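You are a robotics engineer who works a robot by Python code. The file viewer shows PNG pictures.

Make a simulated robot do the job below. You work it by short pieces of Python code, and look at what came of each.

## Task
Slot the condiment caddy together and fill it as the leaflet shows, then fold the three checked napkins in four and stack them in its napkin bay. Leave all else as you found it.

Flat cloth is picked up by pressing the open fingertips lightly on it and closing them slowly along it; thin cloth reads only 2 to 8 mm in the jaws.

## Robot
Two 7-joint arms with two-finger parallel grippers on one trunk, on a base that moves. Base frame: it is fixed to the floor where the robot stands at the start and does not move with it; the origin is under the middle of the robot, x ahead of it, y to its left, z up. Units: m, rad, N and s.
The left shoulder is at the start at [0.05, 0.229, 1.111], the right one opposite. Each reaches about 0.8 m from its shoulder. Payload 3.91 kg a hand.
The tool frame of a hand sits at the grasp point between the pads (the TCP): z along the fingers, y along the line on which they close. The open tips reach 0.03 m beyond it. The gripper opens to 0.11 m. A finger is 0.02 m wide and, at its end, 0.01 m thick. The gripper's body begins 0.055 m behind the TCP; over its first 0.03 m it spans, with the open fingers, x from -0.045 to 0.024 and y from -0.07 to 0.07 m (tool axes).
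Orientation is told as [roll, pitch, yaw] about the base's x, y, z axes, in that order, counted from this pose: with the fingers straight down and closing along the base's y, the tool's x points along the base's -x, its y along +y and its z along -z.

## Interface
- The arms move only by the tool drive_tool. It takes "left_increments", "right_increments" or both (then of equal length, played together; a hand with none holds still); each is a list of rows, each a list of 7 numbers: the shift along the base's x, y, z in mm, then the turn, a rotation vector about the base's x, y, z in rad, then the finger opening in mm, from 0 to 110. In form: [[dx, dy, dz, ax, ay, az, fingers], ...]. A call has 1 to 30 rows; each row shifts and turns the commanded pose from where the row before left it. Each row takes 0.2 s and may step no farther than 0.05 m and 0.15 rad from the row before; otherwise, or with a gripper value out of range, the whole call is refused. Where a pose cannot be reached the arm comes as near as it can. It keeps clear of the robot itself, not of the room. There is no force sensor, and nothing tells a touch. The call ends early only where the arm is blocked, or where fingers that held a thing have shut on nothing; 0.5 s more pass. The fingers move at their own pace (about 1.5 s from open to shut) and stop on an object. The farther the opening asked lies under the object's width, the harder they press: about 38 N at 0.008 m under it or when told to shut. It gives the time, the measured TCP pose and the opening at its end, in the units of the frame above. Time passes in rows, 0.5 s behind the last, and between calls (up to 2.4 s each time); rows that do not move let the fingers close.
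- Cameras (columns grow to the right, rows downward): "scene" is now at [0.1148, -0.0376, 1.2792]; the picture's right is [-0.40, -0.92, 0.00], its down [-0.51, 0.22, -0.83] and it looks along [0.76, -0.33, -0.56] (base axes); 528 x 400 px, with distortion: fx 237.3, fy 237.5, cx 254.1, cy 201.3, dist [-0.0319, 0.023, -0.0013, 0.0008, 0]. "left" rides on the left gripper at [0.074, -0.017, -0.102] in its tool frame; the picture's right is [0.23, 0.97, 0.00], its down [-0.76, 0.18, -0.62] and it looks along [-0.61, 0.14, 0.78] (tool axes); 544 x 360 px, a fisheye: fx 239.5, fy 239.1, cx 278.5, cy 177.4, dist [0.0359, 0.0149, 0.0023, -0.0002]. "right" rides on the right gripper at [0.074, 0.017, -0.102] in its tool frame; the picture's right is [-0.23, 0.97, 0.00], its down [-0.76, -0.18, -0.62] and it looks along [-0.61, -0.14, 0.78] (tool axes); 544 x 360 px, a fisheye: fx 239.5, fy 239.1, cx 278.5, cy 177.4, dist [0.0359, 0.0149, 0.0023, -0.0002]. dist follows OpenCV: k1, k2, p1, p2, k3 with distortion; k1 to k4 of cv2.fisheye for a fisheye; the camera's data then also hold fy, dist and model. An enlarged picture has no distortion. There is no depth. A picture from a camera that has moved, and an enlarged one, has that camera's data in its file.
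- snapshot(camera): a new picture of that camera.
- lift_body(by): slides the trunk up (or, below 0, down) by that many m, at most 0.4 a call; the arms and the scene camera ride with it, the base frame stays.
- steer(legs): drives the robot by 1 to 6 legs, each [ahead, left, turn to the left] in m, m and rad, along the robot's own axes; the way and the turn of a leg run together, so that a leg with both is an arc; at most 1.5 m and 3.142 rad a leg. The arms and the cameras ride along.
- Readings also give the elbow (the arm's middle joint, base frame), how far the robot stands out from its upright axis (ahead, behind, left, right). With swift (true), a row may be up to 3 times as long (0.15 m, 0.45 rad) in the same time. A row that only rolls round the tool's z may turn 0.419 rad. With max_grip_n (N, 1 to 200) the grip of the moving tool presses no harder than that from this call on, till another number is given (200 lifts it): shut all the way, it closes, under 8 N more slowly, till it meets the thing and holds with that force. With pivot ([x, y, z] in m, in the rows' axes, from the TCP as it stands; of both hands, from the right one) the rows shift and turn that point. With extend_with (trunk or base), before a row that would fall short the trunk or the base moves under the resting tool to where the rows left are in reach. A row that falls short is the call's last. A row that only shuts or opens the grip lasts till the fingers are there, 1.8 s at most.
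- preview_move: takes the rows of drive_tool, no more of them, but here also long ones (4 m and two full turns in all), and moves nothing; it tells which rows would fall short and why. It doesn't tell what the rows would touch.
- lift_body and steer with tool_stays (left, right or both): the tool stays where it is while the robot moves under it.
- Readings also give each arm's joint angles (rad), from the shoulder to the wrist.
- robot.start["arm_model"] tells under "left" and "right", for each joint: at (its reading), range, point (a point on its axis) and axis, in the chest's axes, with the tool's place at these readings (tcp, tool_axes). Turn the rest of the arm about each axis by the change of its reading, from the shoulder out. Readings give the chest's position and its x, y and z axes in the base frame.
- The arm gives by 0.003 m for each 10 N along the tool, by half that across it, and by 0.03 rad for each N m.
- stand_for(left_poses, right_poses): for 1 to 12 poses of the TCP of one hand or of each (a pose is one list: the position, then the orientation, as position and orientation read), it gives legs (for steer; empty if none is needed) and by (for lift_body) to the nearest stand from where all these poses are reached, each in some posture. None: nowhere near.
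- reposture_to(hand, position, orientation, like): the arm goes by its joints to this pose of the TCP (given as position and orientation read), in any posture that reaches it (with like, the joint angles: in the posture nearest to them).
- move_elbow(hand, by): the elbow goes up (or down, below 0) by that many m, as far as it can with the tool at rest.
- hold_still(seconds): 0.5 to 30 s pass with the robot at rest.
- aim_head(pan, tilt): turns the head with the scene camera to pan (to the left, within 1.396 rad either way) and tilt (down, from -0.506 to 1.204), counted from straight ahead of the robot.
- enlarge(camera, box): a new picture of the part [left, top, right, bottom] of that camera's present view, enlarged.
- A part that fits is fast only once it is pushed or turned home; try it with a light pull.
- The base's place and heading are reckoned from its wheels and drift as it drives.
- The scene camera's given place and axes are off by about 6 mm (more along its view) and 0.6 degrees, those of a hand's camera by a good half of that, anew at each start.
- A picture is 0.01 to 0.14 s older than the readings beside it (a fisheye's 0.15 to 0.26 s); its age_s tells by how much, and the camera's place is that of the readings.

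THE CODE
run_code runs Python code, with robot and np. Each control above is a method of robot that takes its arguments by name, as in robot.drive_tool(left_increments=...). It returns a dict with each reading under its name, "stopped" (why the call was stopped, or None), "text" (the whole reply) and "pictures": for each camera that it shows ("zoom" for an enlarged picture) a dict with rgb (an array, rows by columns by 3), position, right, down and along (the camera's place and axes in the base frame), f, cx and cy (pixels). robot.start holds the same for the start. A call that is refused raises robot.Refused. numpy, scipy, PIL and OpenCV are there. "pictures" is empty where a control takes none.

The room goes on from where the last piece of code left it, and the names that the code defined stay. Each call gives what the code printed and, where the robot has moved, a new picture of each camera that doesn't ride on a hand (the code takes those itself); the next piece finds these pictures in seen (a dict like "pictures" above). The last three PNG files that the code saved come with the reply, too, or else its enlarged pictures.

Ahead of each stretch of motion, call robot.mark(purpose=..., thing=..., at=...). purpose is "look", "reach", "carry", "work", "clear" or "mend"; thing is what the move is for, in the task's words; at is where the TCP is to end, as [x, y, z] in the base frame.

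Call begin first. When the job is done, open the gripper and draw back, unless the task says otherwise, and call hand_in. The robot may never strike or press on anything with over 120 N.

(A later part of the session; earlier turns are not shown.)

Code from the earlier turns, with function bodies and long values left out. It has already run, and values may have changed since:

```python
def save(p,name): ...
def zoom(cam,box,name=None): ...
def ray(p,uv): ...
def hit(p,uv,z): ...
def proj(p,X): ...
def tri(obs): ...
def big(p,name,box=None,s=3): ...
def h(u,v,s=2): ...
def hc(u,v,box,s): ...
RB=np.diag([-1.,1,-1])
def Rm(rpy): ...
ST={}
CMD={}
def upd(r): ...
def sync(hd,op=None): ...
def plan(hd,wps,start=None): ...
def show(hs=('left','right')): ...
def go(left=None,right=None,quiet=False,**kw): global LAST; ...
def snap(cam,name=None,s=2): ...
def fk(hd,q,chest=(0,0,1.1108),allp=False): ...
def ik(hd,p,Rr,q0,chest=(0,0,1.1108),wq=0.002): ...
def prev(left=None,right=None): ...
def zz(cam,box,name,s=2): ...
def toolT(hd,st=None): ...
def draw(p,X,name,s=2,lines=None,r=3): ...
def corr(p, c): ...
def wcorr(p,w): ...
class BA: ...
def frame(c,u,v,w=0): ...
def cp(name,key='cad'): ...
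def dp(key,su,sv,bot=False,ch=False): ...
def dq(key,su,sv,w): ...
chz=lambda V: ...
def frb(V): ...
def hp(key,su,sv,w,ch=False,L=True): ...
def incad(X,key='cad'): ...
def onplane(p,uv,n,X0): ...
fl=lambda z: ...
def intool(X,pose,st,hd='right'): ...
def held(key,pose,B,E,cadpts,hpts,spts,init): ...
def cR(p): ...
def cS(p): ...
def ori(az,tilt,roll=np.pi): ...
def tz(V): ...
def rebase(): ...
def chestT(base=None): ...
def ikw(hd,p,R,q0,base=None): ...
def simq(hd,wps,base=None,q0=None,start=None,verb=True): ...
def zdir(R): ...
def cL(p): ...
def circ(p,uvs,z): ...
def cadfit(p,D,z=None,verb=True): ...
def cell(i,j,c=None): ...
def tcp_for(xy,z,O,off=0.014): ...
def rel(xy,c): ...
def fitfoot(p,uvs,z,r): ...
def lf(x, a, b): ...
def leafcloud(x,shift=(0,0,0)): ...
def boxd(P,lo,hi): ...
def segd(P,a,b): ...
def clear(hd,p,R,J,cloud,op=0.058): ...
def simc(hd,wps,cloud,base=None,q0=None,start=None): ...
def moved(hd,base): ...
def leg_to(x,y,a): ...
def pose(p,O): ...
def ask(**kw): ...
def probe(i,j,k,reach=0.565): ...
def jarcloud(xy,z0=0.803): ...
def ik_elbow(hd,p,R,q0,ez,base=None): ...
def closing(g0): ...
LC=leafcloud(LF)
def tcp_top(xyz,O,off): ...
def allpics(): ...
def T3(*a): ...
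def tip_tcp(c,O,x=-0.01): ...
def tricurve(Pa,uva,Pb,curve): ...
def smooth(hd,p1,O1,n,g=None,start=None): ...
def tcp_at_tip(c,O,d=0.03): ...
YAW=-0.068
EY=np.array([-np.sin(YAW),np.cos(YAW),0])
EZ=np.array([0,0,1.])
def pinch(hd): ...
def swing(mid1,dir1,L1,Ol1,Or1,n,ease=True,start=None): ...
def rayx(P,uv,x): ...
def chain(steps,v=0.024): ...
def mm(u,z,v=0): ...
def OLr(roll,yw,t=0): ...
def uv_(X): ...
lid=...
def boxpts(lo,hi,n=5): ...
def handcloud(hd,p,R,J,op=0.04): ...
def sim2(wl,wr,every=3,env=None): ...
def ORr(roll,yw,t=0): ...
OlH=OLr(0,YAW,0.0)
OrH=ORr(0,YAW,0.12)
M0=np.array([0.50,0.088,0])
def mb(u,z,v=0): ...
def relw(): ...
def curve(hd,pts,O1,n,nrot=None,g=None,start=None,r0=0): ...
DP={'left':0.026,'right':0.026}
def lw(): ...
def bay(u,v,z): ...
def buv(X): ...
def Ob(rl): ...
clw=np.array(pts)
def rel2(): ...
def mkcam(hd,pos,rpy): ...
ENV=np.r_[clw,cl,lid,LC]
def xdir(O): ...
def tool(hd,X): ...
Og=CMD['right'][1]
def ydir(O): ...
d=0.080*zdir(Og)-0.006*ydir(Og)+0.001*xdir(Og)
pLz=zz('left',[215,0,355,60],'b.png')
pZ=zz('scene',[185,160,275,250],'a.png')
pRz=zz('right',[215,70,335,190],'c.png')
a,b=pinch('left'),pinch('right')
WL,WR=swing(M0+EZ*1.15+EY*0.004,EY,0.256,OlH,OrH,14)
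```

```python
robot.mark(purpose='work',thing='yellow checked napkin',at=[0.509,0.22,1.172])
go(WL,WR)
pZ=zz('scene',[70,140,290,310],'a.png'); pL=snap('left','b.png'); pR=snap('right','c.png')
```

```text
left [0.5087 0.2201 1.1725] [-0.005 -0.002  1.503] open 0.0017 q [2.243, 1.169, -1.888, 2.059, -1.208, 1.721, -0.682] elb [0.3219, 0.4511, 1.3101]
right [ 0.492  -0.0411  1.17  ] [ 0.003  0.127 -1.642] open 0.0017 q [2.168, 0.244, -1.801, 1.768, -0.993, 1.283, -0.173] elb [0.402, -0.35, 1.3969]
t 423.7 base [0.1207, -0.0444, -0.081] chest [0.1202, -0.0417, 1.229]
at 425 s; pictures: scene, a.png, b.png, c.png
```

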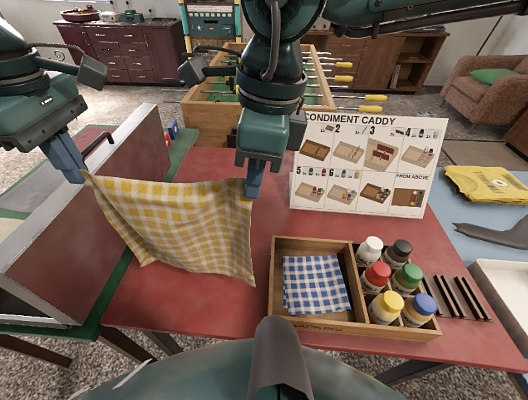

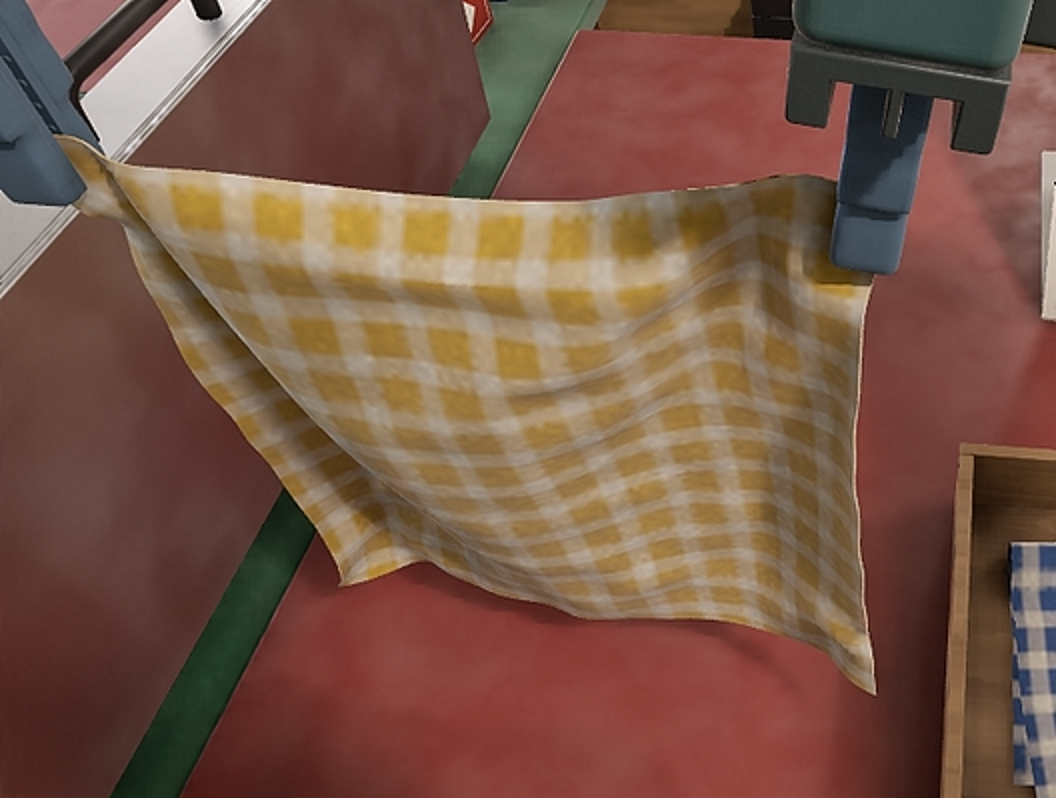

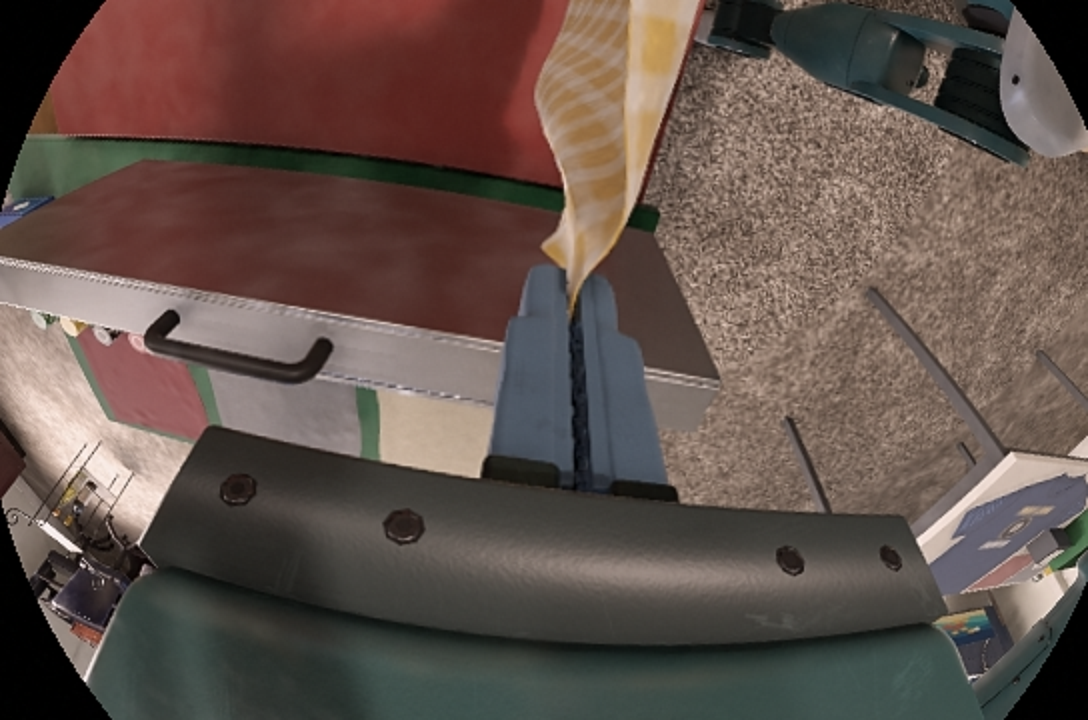

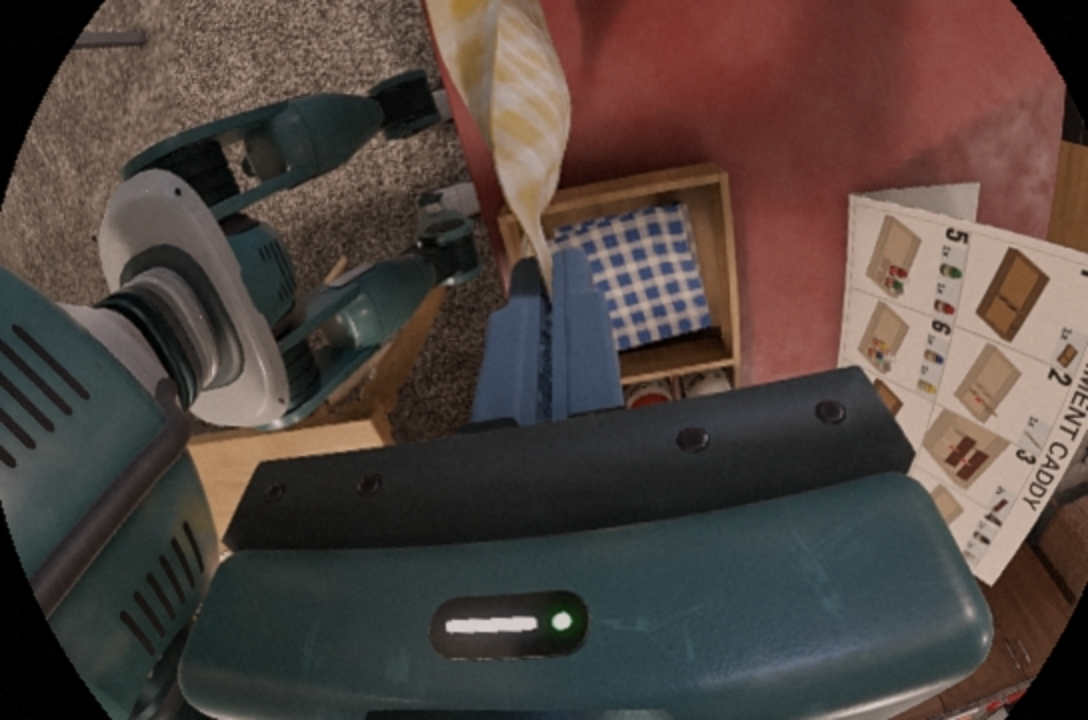

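```python
WL,WR=chain([(mm(-0.008,1.112,0.004),EY,0.26,OLr(0,YAW,-0.15),ORr(0,YAW,0.17)),(mm(0.027,1.072,0.004),EY,0.261,OLr(0,YAW,-0.2),ORr(0,YAW,0.2),0.02),(mm(0.197,0.915,0.004),EY,0.261,OLr(0,YAW,-0.2),ORr(0,YAW,0.2),0.02)])
sim2(WL,WR,4,ENV)
```

```text
4 L [0.524 0.217 1.107] [ 2.1  1.1 -2.   2.1 -1.4  1.7 -0.6] R [ 0.506 -0.043  1.105] [ 2.   0.3 -1.9  1.8 -1.1  1.1 -0.2] err 0.0 hh 0.033 cam Lenv 0.075 fing Renv 0.224 fing
8 L [0.578 0.213 1.054] [ 2.   0.9 -2.   1.9 -1.5  1.5 -0.7] R [ 0.56  -0.047  1.052] [ 1.9  0.2 -2.   1.6 -1.2  1.1 -0.3] err 0.0 hh 0.032 cam Lenv 0.069 fing Renv 0.171 fing
12 L [0.635 0.209 1.002] [ 1.8  0.8 -2.1  1.6 -1.5  1.4 -0.8] R [ 0.617 -0.051  1.   ] [ 1.8  0.1 -2.   1.4 -1.2  1.1 -0.5] err 0.0 hh 0.032 cam Lenv 0.050 box Renv 0.120 fing
16 L [0.691 0.205 0.95 ] [ 1.7  0.6 -2.1  1.3 -1.5  1.3 -0.9] R [ 0.674 -0.055  0.948] [ 1.6  0.  -2.   1.  -1.2  1.1 -0.7] err 0.0 hh 0.032 cam Lenv 0.046 box Renv 0.074 fing
17 L [0.705 0.204 0.937] [ 1.6  0.6 -2.1  1.2 -1.5  1.3 -0.9] R [ 0.688 -0.056  0.935] [ 1.5 -0.  -2.   0.8 -1.2  1.1 -0.8] err 0.0 hh 0.032 cam Lenv 0.053 box Renv 0.069 fing
at 425 s; pictures: none, as the robot has not moved
```

```python
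robot.mark(purpose='work',thing='yellow checked napkin',at=[0.705,0.204,0.937])
go(WL,WR)
pZ=zz('scene',[130,180,290,310],'a.png'); pL=snap('left','b.png'); pR=snap('right','c.png')
```

```text
left [0.7043 0.204  0.9367] [-0.007 -0.202  1.503] open 0.0017 q [1.628, 0.588, -2.051, 1.215, -1.536, 1.285, -0.929] elb [0.4672, 0.319, 1.235]
right [ 0.6873 -0.0577  0.9338] [-0.002  0.201 -1.637] open 0.0017 q [1.531, -0.012, -1.963, 0.845, -1.18, 1.114, -0.815] elb [0.4621, -0.2758, 1.209]
t 428.5 base [0.1207, -0.0444, -0.081] chest [0.12, -0.0415, 1.2289]
at 429 s; pictures: scene, a.png, b.png, c.png
```

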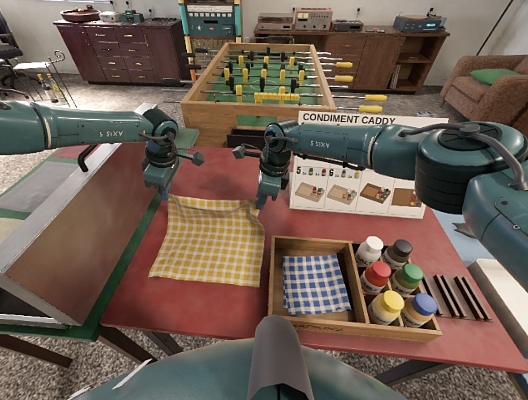

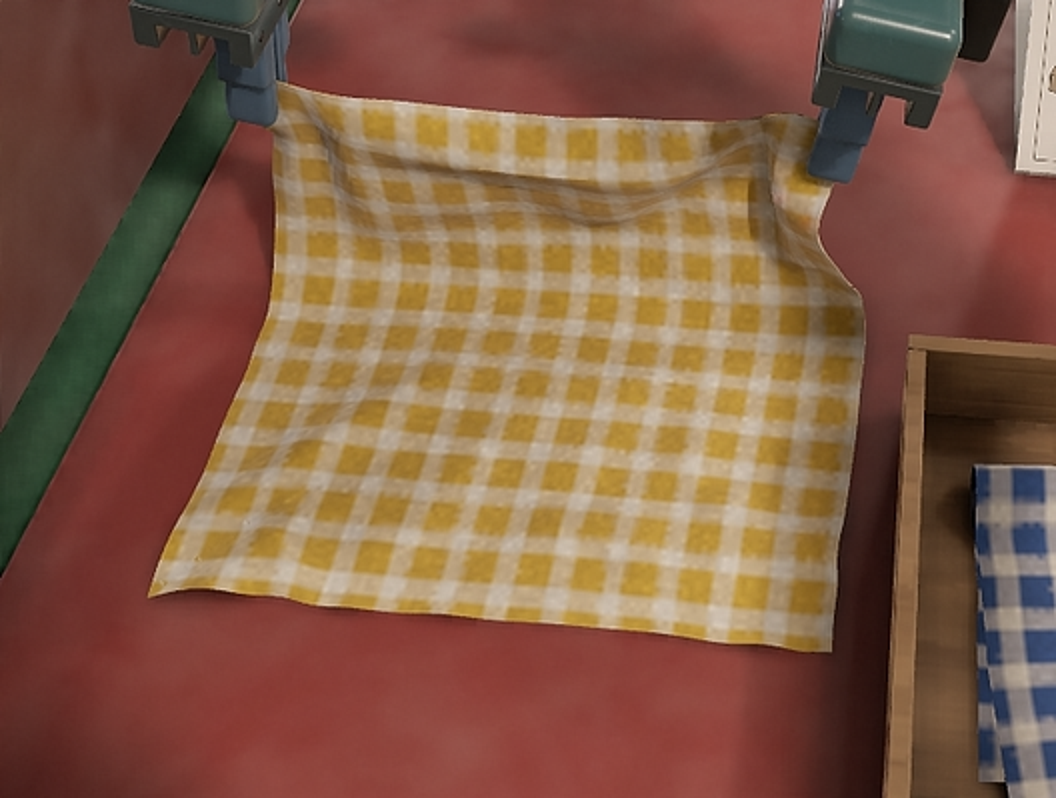

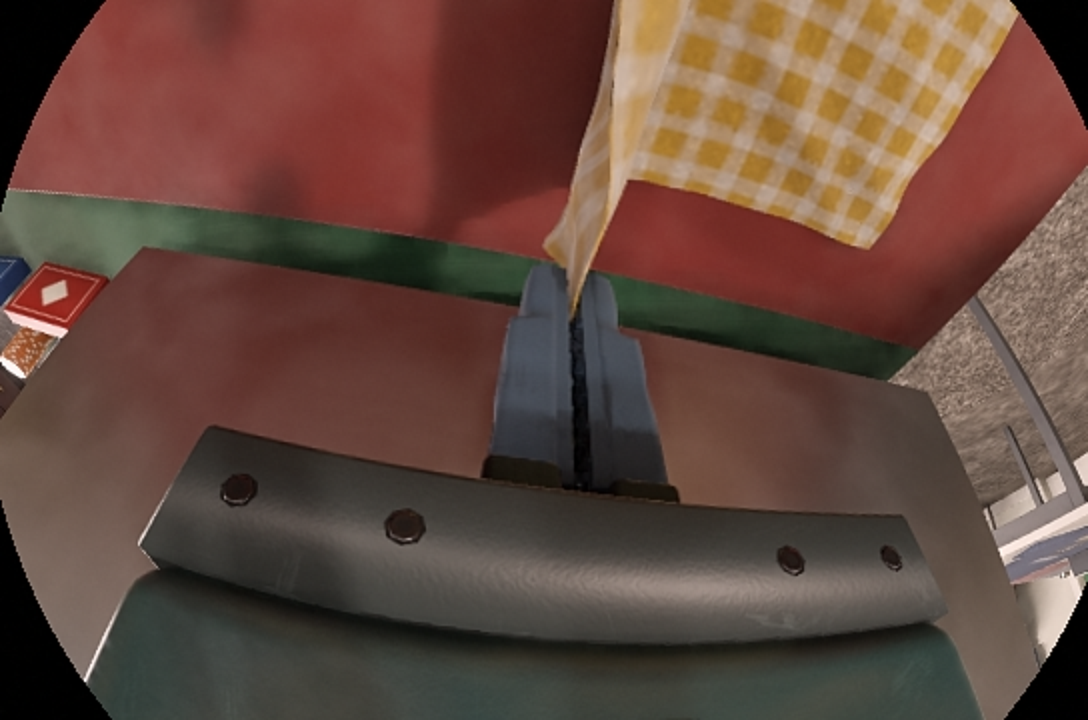

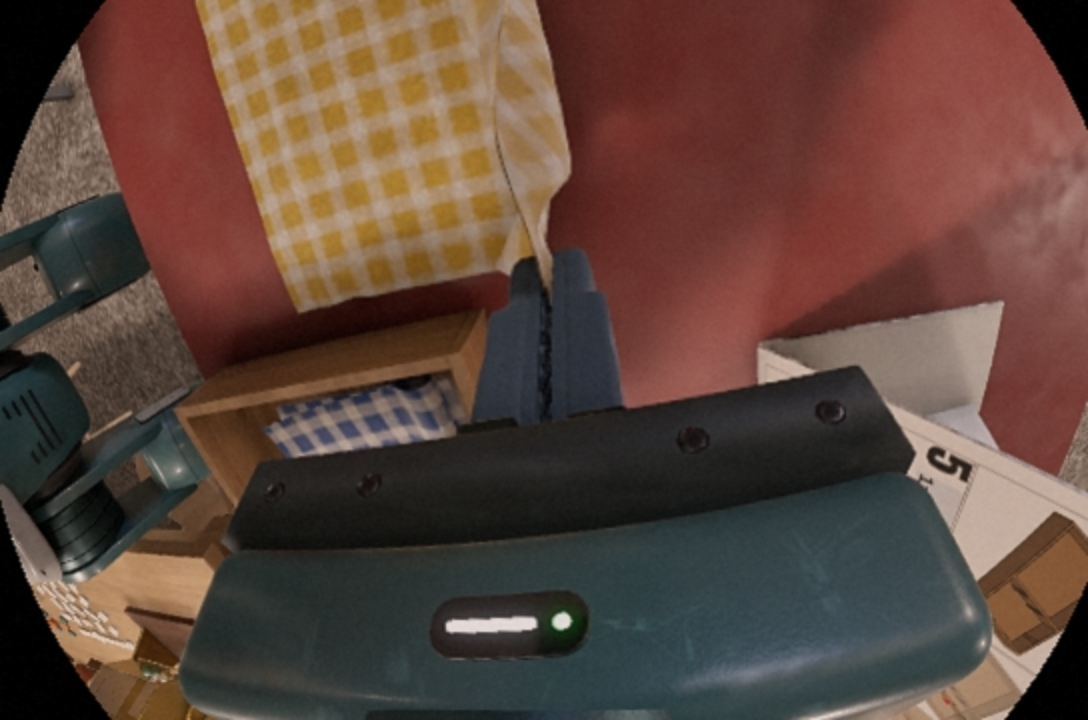

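```python
A2=hit(cL(pL),h(870,249),0.801); B2=hit(cR(pR),h(299,313),0.803); print(A2,B2,np.linalg.norm(A2-B2),np.arctan2(-(A2-B2)[0],(A2-B2)[1]))
print(hit(cL(pL),h(632,180),0.801),hit(cR(pR),h(505,273),0.803), hit(cR(pR),h(198,2),0.803))
print(hit(cS(pZ),h(148,597),0.802),hit(cS(pZ),h(832,652),0.80),hit(cS(pZ),h(480,618),0.80))
yw=float(np.arctan2(-(A2-B2)[0],(A2-B2)[1])); U=np.array([np.cos(yw),np.sin(yw),0]); V=np.array([-np.sin(yw),np.cos(yw),0]); Mb=(A2+B2)/2; Mb[2]=0
print(Mb,uv_(pinch('left')),uv_(pinch('right')))
WL,WR=chain([(mb(0.135,0.912,-0.002),V,0.263,OLr(0.05,yw,-0.23),ORr(0.05,yw,0.24),0.02),(mb(0.068,0.876,-0.002),V,0.264,OLr(0.1,yw,-0.28),ORr(0.15,yw,0.28),0.02),(mb(0.029,0.823,-0.002),V,0.264,OLr(0.1,yw,-0.3),ORr(0.15,yw,0.3),0.018)])
sim2(WL,WR,2,np.r_[clw,lid,LC])
```

```text
[0.5277 0.2278 0.801 ] [ 0.5113 -0.056   0.803 ] 0.2843062256662746 -0.05776982023556498
[0.6735 0.2212 0.801 ] [ 0.647 -0.071  0.803] [0.5266 0.1449 0.803 ]
[0.5205 0.2319 0.802 ] [ 0.5037 -0.0554  0.8   ] [0.5152 0.0914 0.8   ]
[0.5195 0.0859 0.    ] [[0.1788 0.1335]] [[ 0.1761 -0.1275]]
2 L [0.675 0.203 0.934] [ 1.7  0.7 -2.1  1.4 -1.6  1.3 -0.8] R [ 0.659 -0.058  0.932] [ 1.6  0.1 -2.   1.1 -1.2  1.  -0.7] err 0.0 hh 0.032 cam Lenv 0.055 box Renv 0.055 fing
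4 L [0.643 0.203 0.924] [ 1.7  0.7 -2.1  1.6 -1.7  1.2 -0.6] R [ 0.628 -0.059  0.922] [ 1.6  0.2 -2.1  1.3 -1.3  0.9 -0.5] err 0.0 hh 0.034 cam Lenv 0.060 box Renv 0.045 fing
6 L [0.609 0.205 0.906] [ 1.7  0.8 -2.2  1.7 -1.8  1.2 -0.5] R [ 0.594 -0.058  0.904] [ 1.6  0.2 -2.1  1.5 -1.5  0.7 -0.3] err 0.0 hh 0.035 cam Lenv 0.065 box Renv 0.030 fing
8 L [0.583 0.206 0.884] [ 1.6  0.8 -2.2  1.8 -1.9  1.2 -0.4] R [ 0.567 -0.057  0.882] [ 1.6  0.2 -2.2  1.6 -1.7  0.7 -0.1] err 0.0 hh 0.036 cam Lenv 0.053 fore Renv 0.021 fing
10 L [0.563 0.207 0.857] [ 1.6  0.8 -2.2  1.8 -2.   1.2 -0.3] R [ 0.547 -0.056  0.855] [ 1.6  0.2 -2.2  1.6 -1.8  0.6 -0. ] err 0.0 hh 0.037 cam Lenv 0.038 fore Renv 0.014 fing
11 L [0.553 0.208 0.844] [ 1.5  0.8 -2.2  1.8 -2.   1.2 -0.3] R [ 0.538 -0.055  0.842] [ 1.5  0.2 -2.2  1.7 -1.9  0.6  0. ] err 0.0 hh 0.038 cam Lenv 0.030 fore Renv 0.009 fing
at 429 s; pictures: none, as the robot has not moved
```

```python
WL,WR=chain([(mb(0.135,0.912,-0.002),V,0.263,OLr(0.05,yw,-0.23),ORr(0.05,yw,0.24),0.02),(mb(0.066,0.876,-0.002),V,0.264,OLr(0.1,yw,-0.28),ORr(0.15,yw,0.28),0.02),(mb(0.027,0.823,-0.002),V,0.264,OLr(0.1,yw,-0.3),ORr(0.15,yw,0.3),0.018)])
robot.mark(purpose='work',thing='yellow checked napkin',at=[0.551,0.208,0.844])
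go(WL,WR)
pZ=zz('scene',[120,210,290,330],'a.png'); pL=snap('left','b.png'); pR=snap('right','c.png')
```

```text
left [0.5508 0.2083 0.8441] [-0.106 -0.302  1.548] open 0.0017 q [1.477, 0.81, -2.147, 1.852, -2.068, 1.234, -0.286] elb [0.4281, 0.377, 1.196]
right [ 0.5361 -0.0579  0.8408] [ 0.154  0.3   -1.585] open 0.0017 q [1.504, 0.225, -2.183, 1.662, -1.906, 0.646, 0.024] elb [0.4511, -0.351, 1.196]
t 431.6 base [0.1207, -0.0444, -0.081] chest [0.1201, -0.0415, 1.2281]
at 432 s; pictures: scene, a.png, b.png, c.png
```

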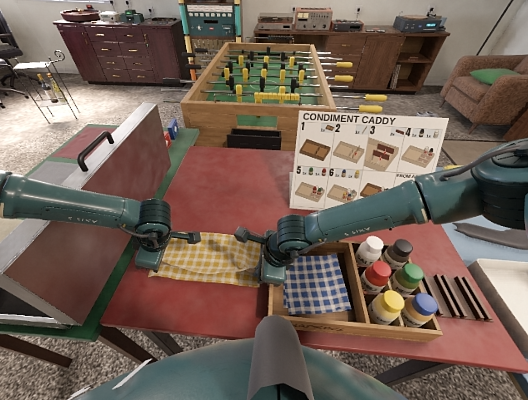

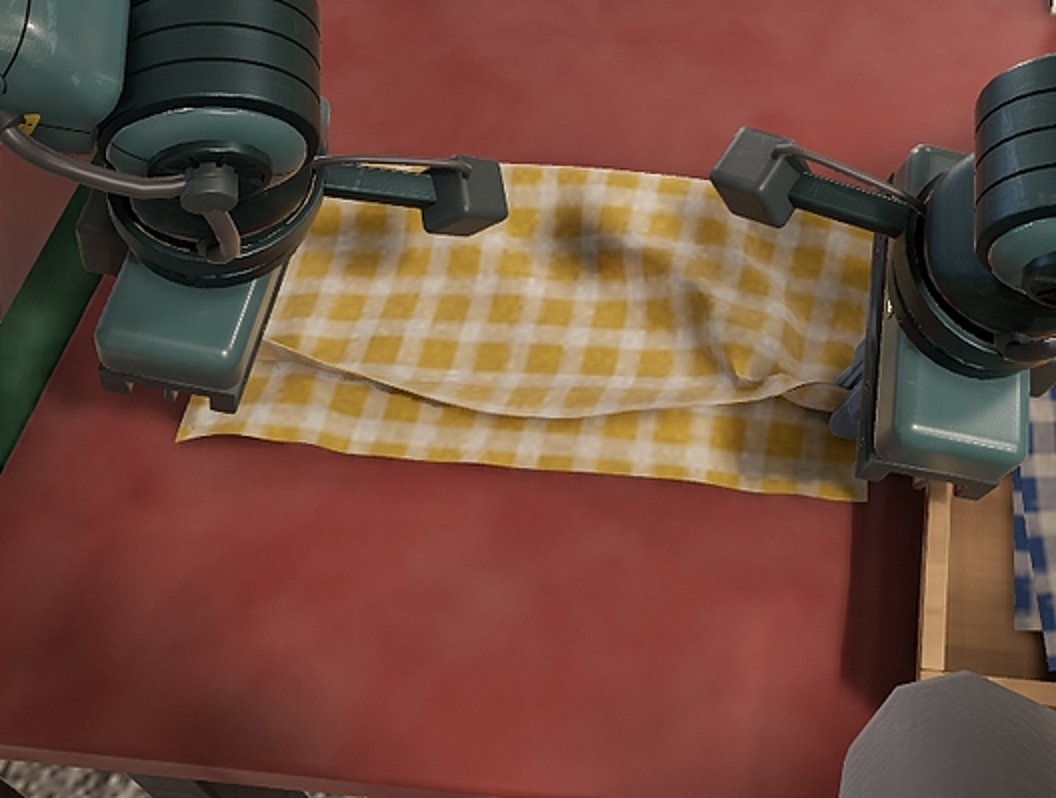

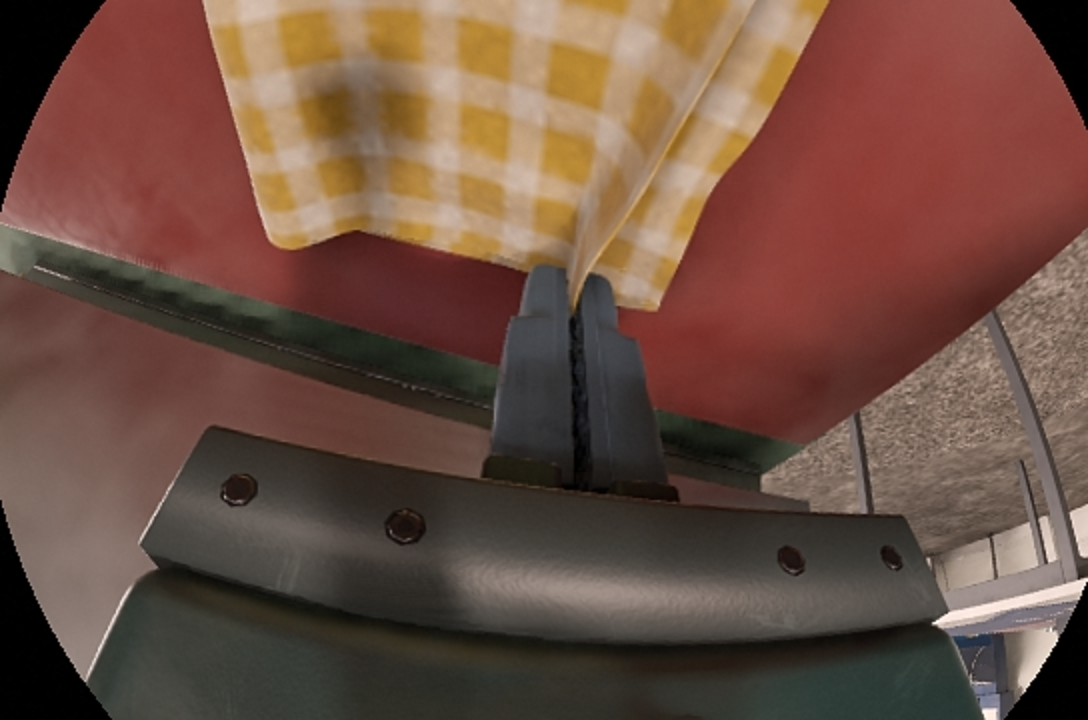

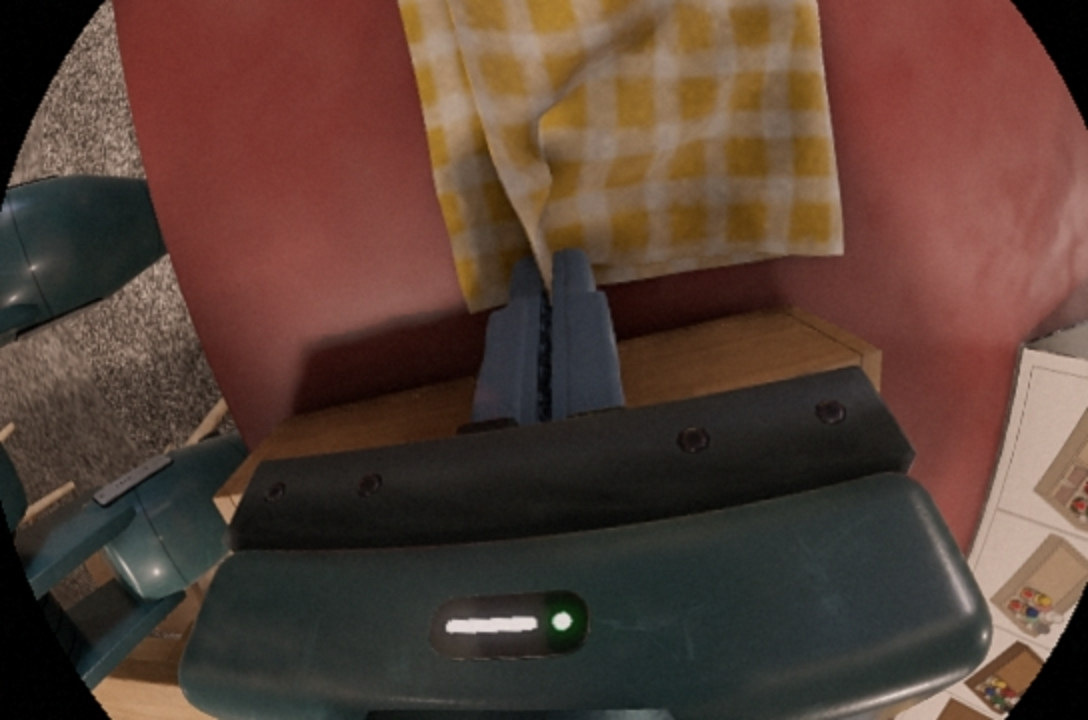

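```python
print('L corner',uv_(hit(cL(pL),h(657,311),0.801)),'fold',uv_(hit(cL(pL),h(274,243),0.810)),uv_(hit(cL(pL),h(205,5),0.810)))
print('R corner',uv_(hit(cR(pR),h(470,314),0.803)),'fold',uv_(hit(cR(pR),h(843,254),0.814)),uv_(hit(cR(pR),h(817,5),0.814)))
robot.mark(purpose='clear',thing='yellow checked napkin',at=[0.52,0.21,0.92])
def relw(): return [dict(g=16,n=1),dict(d=-U*0.011+EZ*0.004,n=1),dict(d=-U*0.012+EZ*0.009,n=1),dict(d=-U*0.008+EZ*0.018,n=1),dict(d=-U*0.002+EZ*0.025,n=1),dict(d=EZ*0.022,n=1)]
go(relw(),relw())
pZ=zz('scene',[120,210,290,330],'a.png'); pL=snap('left','b.png'); pR=snap('right','c.png')
```

```text
L corner [[-0.0054  0.1398]] fold [[0.1282 0.1448]] [[0.1323 0.063 ]]
R corner [[-0.0025 -0.1389]] fold [[ 0.1334 -0.1436]] [[ 0.1363 -0.0547]]
left [0.5182 0.2096 0.9218] [-0.108 -0.3    1.548] open 0.0157 q [1.63, 0.951, -2.101, 2.115, -2.0, 1.401, -0.267] elb [0.4011, 0.4091, 1.2308]
right [ 0.5026 -0.056   0.9195] [ 0.164  0.302 -1.583] open 0.0157 q [1.667, 0.297, -2.114, 1.929, -1.904, 0.768, 0.166] elb [0.446, -0.3711, 1.2479]
t 433.7 base [0.1207, -0.0444, -0.081] chest [0.1203, -0.0416, 1.2293]
at 434 s; pictures: scene, a.png, b.png, c.png
```

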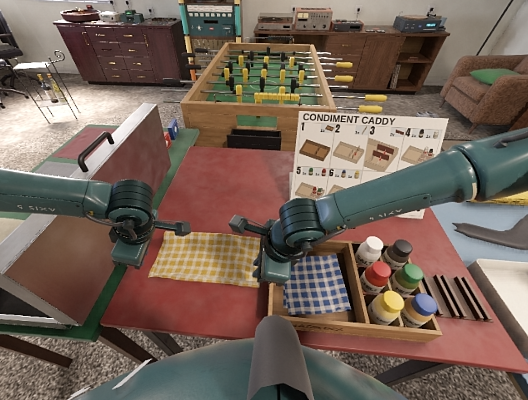

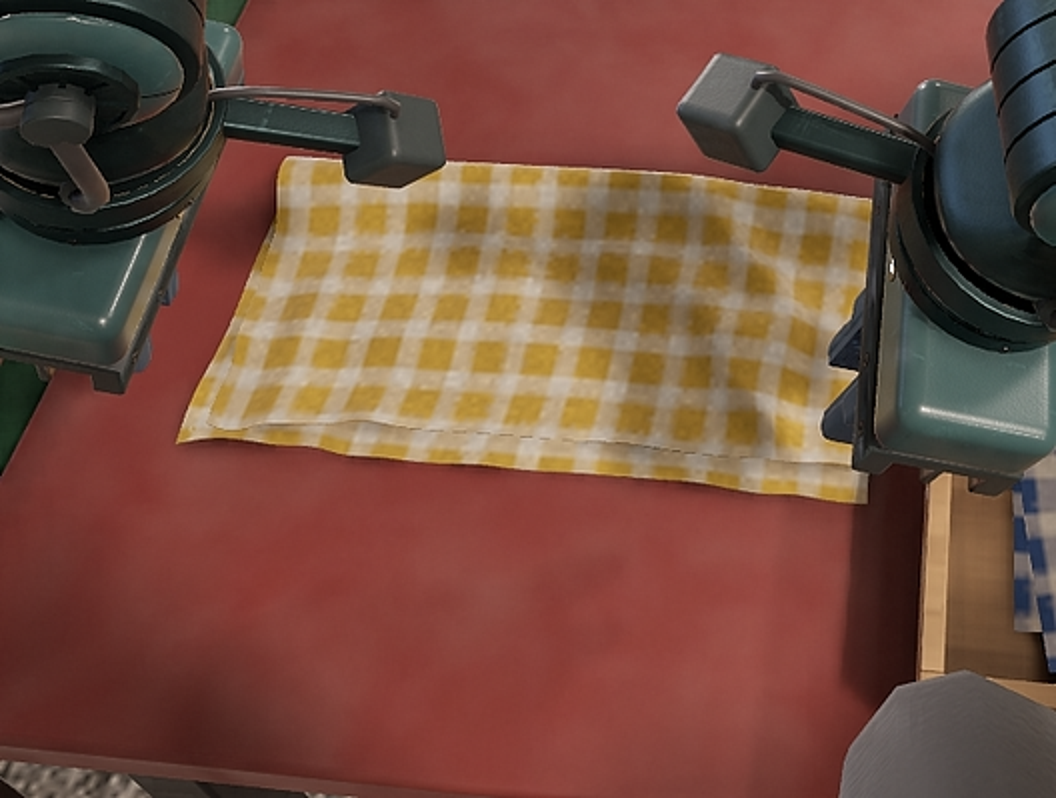

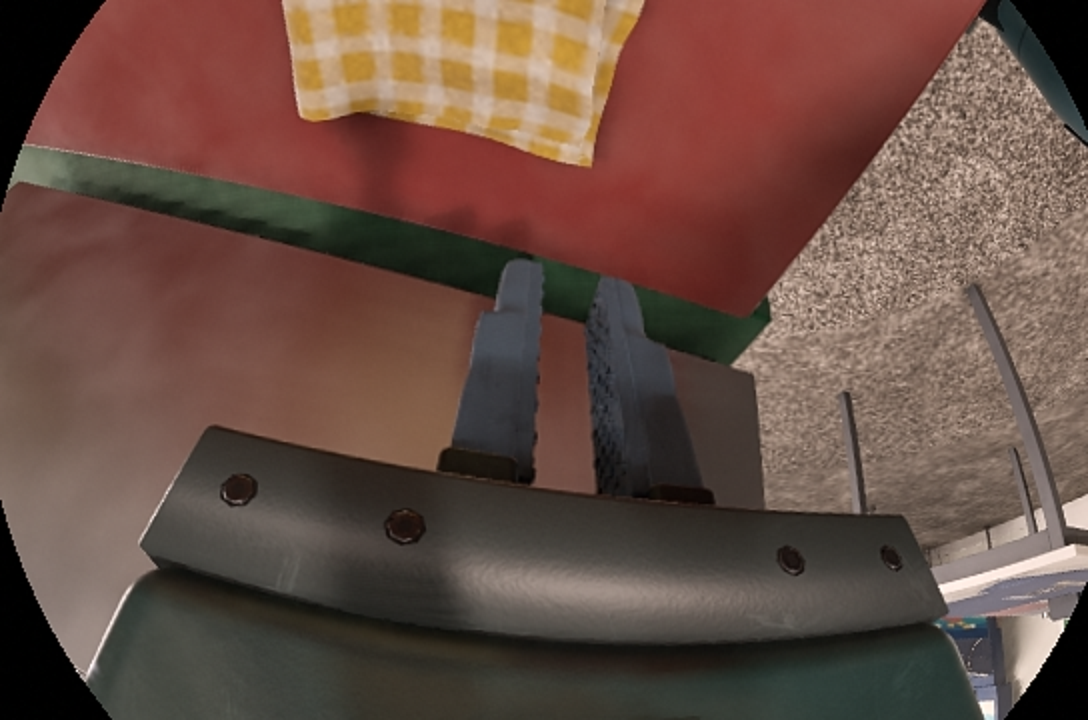

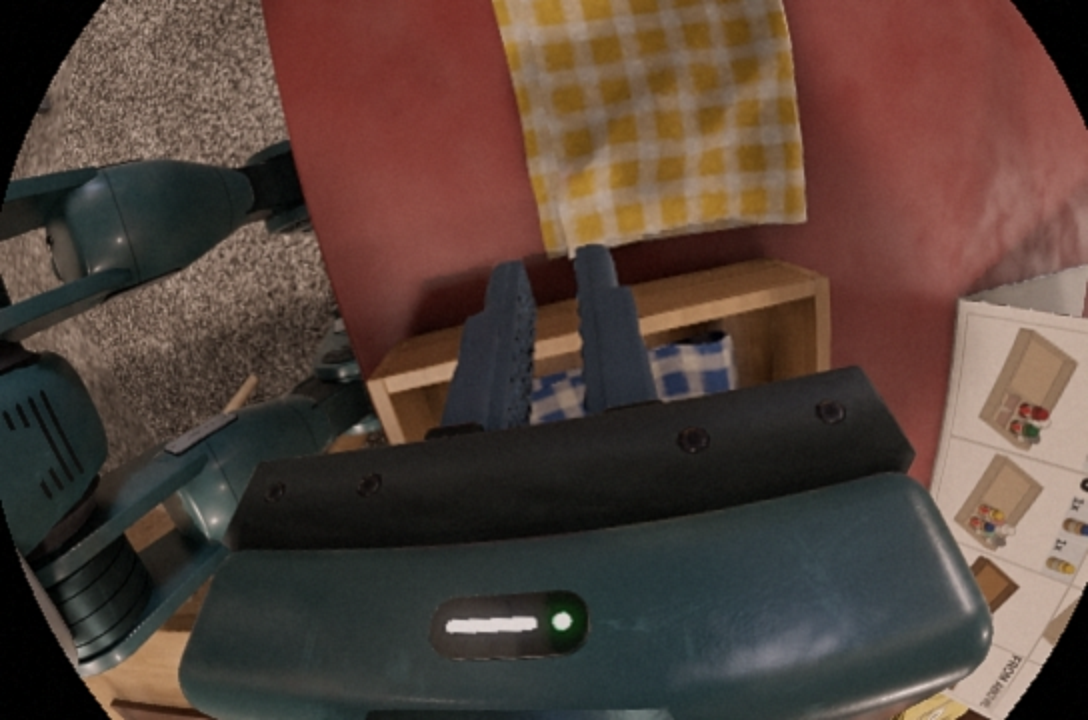

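```python
print('L',uv_(hit(cL(pL),h(591,166),0.802)),uv_(hit(cL(pL),h(301,118),0.810)),uv_(hit(cL(pL),h(283,2),0.810)))
print('R',uv_(hit(cR(pR),h(548,256),0.803)),uv_(hit(cR(pR),h(806,221),0.814)),uv_(hit(cR(pR),h(494,2),0.803)),uv_(hit(cR(pR),h(780,2),0.814)))
print('S',uv_(hit(cS(pZ),h(177,442),0.803)),uv_(hit(cS(pZ),h(867,503),0.8)),uv_(hit(cS(pZ),h(600,168),0.812)),uv_(hit(cS(pZ),h(540,470),0.80)),uv_(hit(cS(pZ),h(540,438),0.803)))
tl=mb(0.118,0.796,0.002); tr=mb(0.021,0.801,0.001)
OL2=ori(yw,-0.14); OR2=ori(yw+np.pi,-0.17)
PL=tcp_at_tip(tl,OL2); PR=tcp_at_tip(tr,OR2); print(PL,PR)
WL=curve('left',[(0.60,0.178,0.92),(0.648,0.11,0.90),PL+EZ*0.035],OL2,16,13,80)
WR=curve('right',[(0.478,-0.033,0.922),(0.492,0.05,0.90),PR+EZ*0.035],OR2,16,13,80)
sim2(WL+[dict(p=PL,n=3)],WR+[dict(p=PR,n=3)],4,ENV)
```

```text
L [[-0.0058  0.1407]] [[0.1315 0.1436]] [[0.1336 0.0878]]
R [[-0.003  -0.1379]] [[ 0.1351 -0.1448]] [[-0.0004 -0.0076]] [[ 0.1406 -0.0286]]
S [[-0.0066  0.1454]] [[-0.0087 -0.1422]] [[ 0.1407 -0.005 ]] [[-0.0053 -0.007 ]] [[ 0.0071 -0.0046]]
[0.6416 0.0808 0.8257] [0.5355 0.0859 0.8306]
4 L [0.564 0.198 0.921] [ 1.6  0.9 -2.   1.9 -1.8  1.4 -0. ] R [ 0.478 -0.029  0.922] [ 1.7  0.1 -2.1  1.9 -1.8  0.8 -0.3] err 0.0 hh 0.032 cam Lenv 0.066 body Renv 0.032 fing
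8 L [0.618 0.162 0.918] [ 1.5  0.7 -1.9  1.5 -1.6  1.4  0.3] R [0.486 0.027 0.909] [ 1.7 -0.1 -2.1  1.7 -1.6  0.9 -0.8] err 0.0 hh 0.048 body Lenv 0.065 body Renv 0.036 fing
12 L [0.648 0.107 0.898] [ 1.4  0.5 -1.8  1.3 -1.5  1.3  0.7] R [0.506 0.069 0.887] [ 1.6 -0.3 -2.1  1.4 -1.6  1.  -1.3] err 0.0 hh 0.032 body Lenv 0.074 upper Renv 0.066 fing
16 L [0.642 0.081 0.861] [ 1.4  0.5 -1.8  1.2 -1.5  1.3  0.8] R [0.535 0.086 0.866] [ 1.5 -0.4 -2.2  1.1 -1.6  1.  -1.6] err 0.0 hh 0.015 fore Lenv 0.055 upper Renv 0.095 fing
19 L [0.642 0.081 0.826] [ 1.3  0.4 -1.9  1.1 -1.5  1.2  0.8] R [0.535 0.086 0.831] [ 1.4 -0.4 -2.1  1.1 -1.7  1.  -1.6] err 0.0 hh 0.015 fore Lenv 0.039 upper Renv 0.097 body
at 434 s; pictures: none, as the robot has not moved
```

```python
robot.mark(purpose='reach',thing='yellow checked napkin',at=[float(x) for x in PL])
def dn(P): return [dict(p=P+EZ*0.017,n=1),dict(p=P+EZ*0.005,n=1),dict(p=P,n=1)]
WL=curve('left',[(0.60,0.178,0.92),(0.648,0.11,0.90),PL+EZ*0.032],OL2,15,13,80)
WR=curve('right',[(0.478,-0.033,0.922),(0.492,0.05,0.90),PR+EZ*0.032],OR2,15,13,80)
r=go(WL+dn(PL),WR+dn(PR))
if not r['stopped'] and 0.826<ST['left_position'][2]<0.832 and 0.831<ST['right_position'][2]<0.837:
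    go(closing(80),closing(80))
pZ=zz('scene',[120,190,290,330],'a.png'); pL=snap('left','b.png'); pR=snap('right','c.png')
```

```text
left [0.6406 0.0802 0.8278] [ 0.    -0.138  3.084] open 0.0803 q [1.312, 0.415, -1.862, 1.14, -1.525, 1.215, 0.752] elb [0.4759, 0.268, 1.149]
right [0.5364 0.0835 0.8335] [-0.005 -0.169 -0.056] open 0.0804 q [1.318, -0.337, -2.03, 1.065, -1.796, 1.122, -1.62] elb [0.436, -0.1768, 1.1481]
t 437.6 base [0.1207, -0.0445, -0.081] chest [0.1189, -0.0419, 1.2288]
left [0.641  0.0806 0.8277] [-0.004 -0.134  3.089] open 0.0043 q [1.312, 0.417, -1.864, 1.145, -1.531, 1.213, 0.761] elb [0.4758, 0.269, 1.1492]
right [0.5368 0.0833 0.8334] [ 0.005 -0.167 -0.058] open 0.0028 q [1.319, -0.328, -2.026, 1.073, -1.798, 1.114, -1.616] elb [0.437, -0.1791, 1.148]
t 447.2 base [0.1207, -0.0444, -0.081] chest [0.1193, -0.0419, 1.2285]
at 447 s; pictures: scene, a.png, b.png, c.png
```

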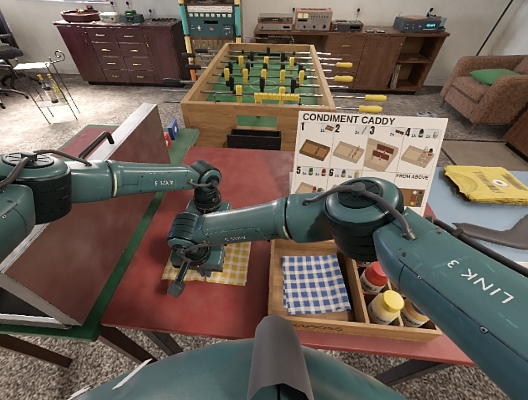

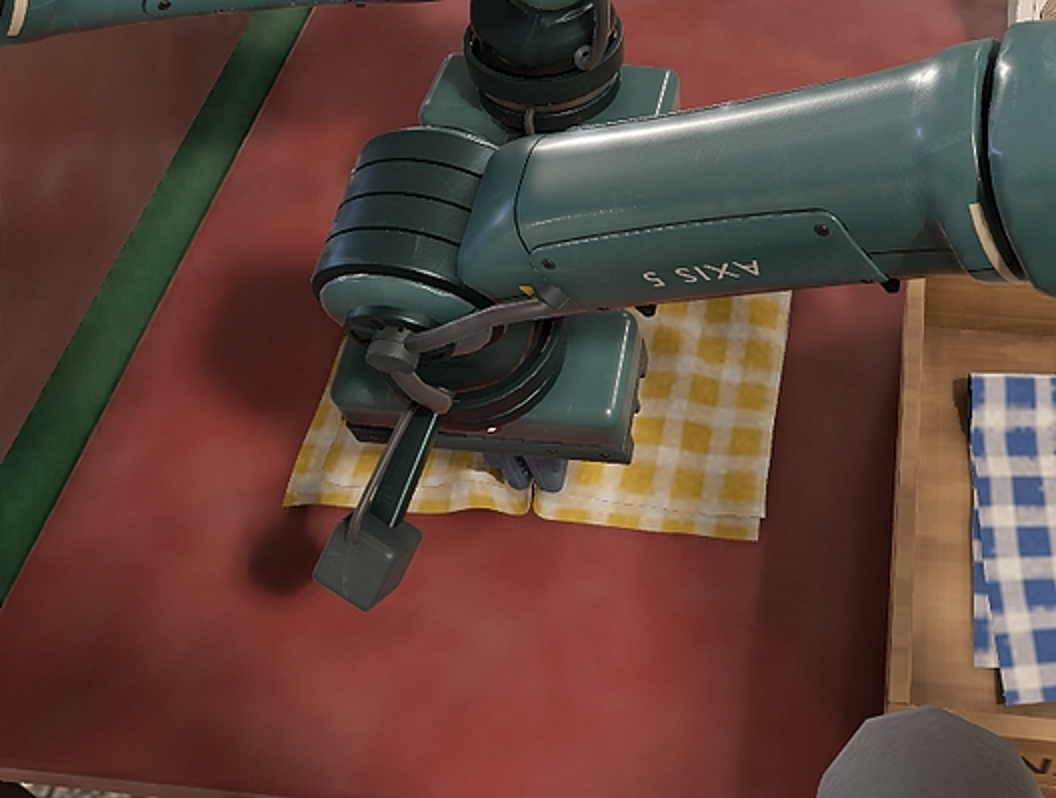

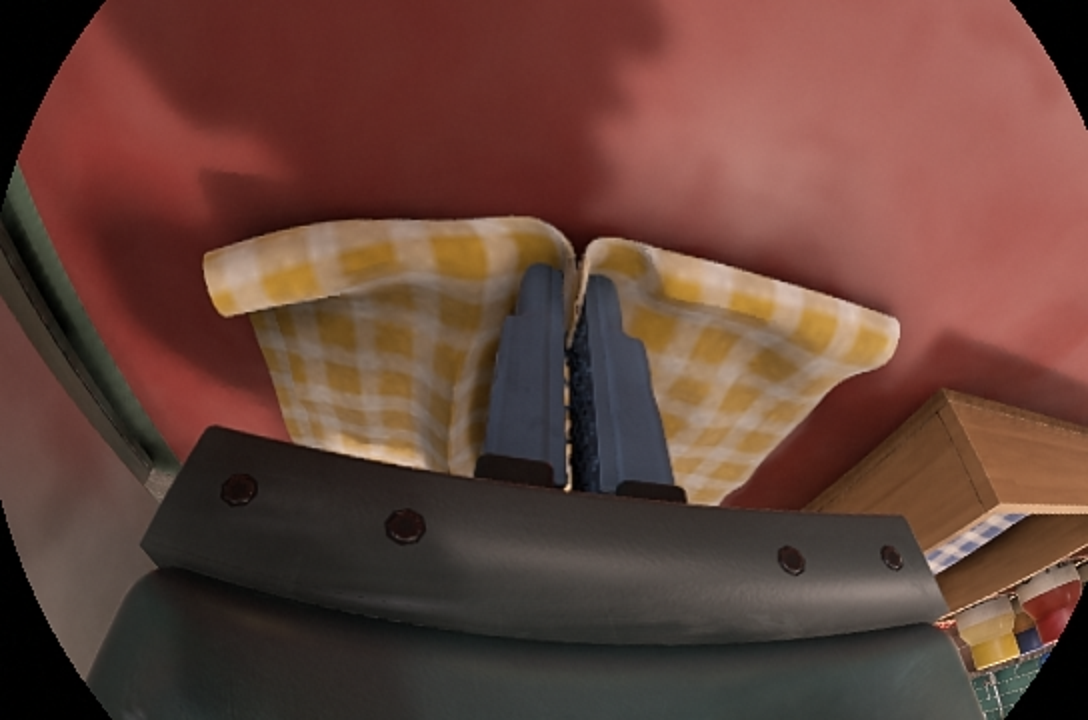

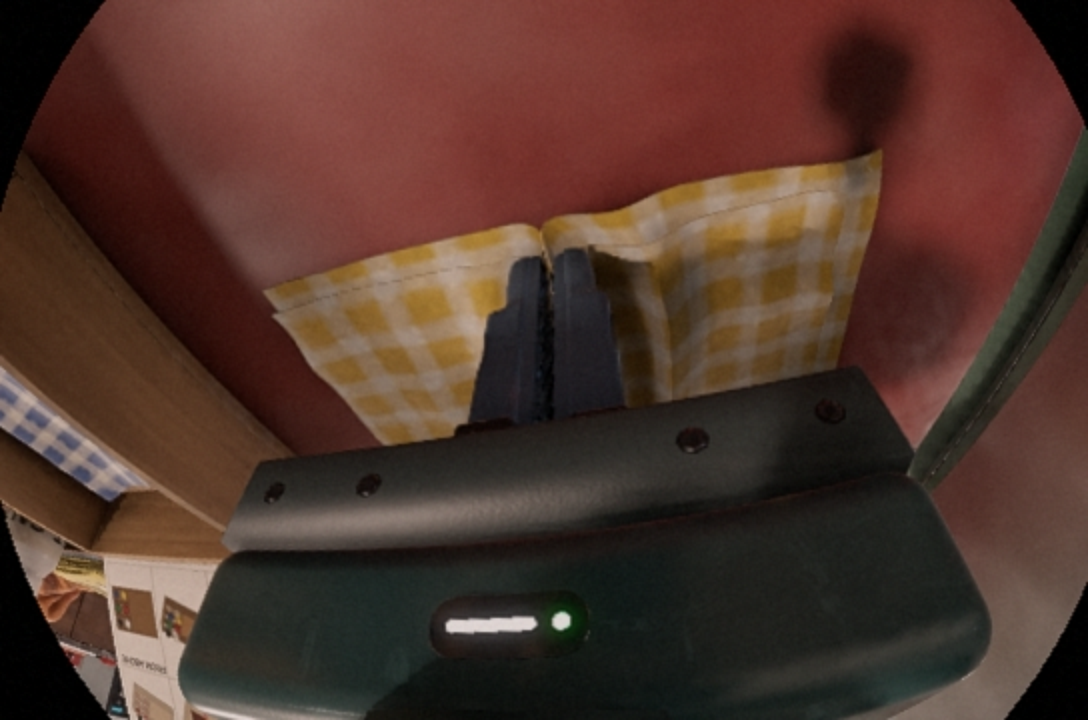

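```python
DP={'left':0.026,'right':0.026}
robot.mark(purpose='work',thing='yellow checked napkin',at=[0.64,0.068,0.97])
go(lw(),lw())
pZ=zz('scene',[150,200,280,310],'a.png'); pL=snap('left','b.png'); pR=snap('right','c.png')
```

```text
left [0.6397 0.0686 0.9701] [-0.004 -0.138  3.089] open 0.0036 q [1.555, 0.506, -1.773, 1.375, -1.436, 1.452, 0.878] elb [0.4781, 0.2929, 1.2201]
right [0.5354 0.0705 0.9746] [ 0.002 -0.164 -0.059] open 0.0028 q [1.607, -0.204, -1.827, 1.367, -1.649, 1.318, -1.564] elb [0.4568, -0.2161, 1.2339]
t 449.6 base [0.1207, -0.0444, -0.081] chest [0.1201, -0.0418, 1.2283]
at 450 s; pictures: scene, a.png, b.png, c.png
```

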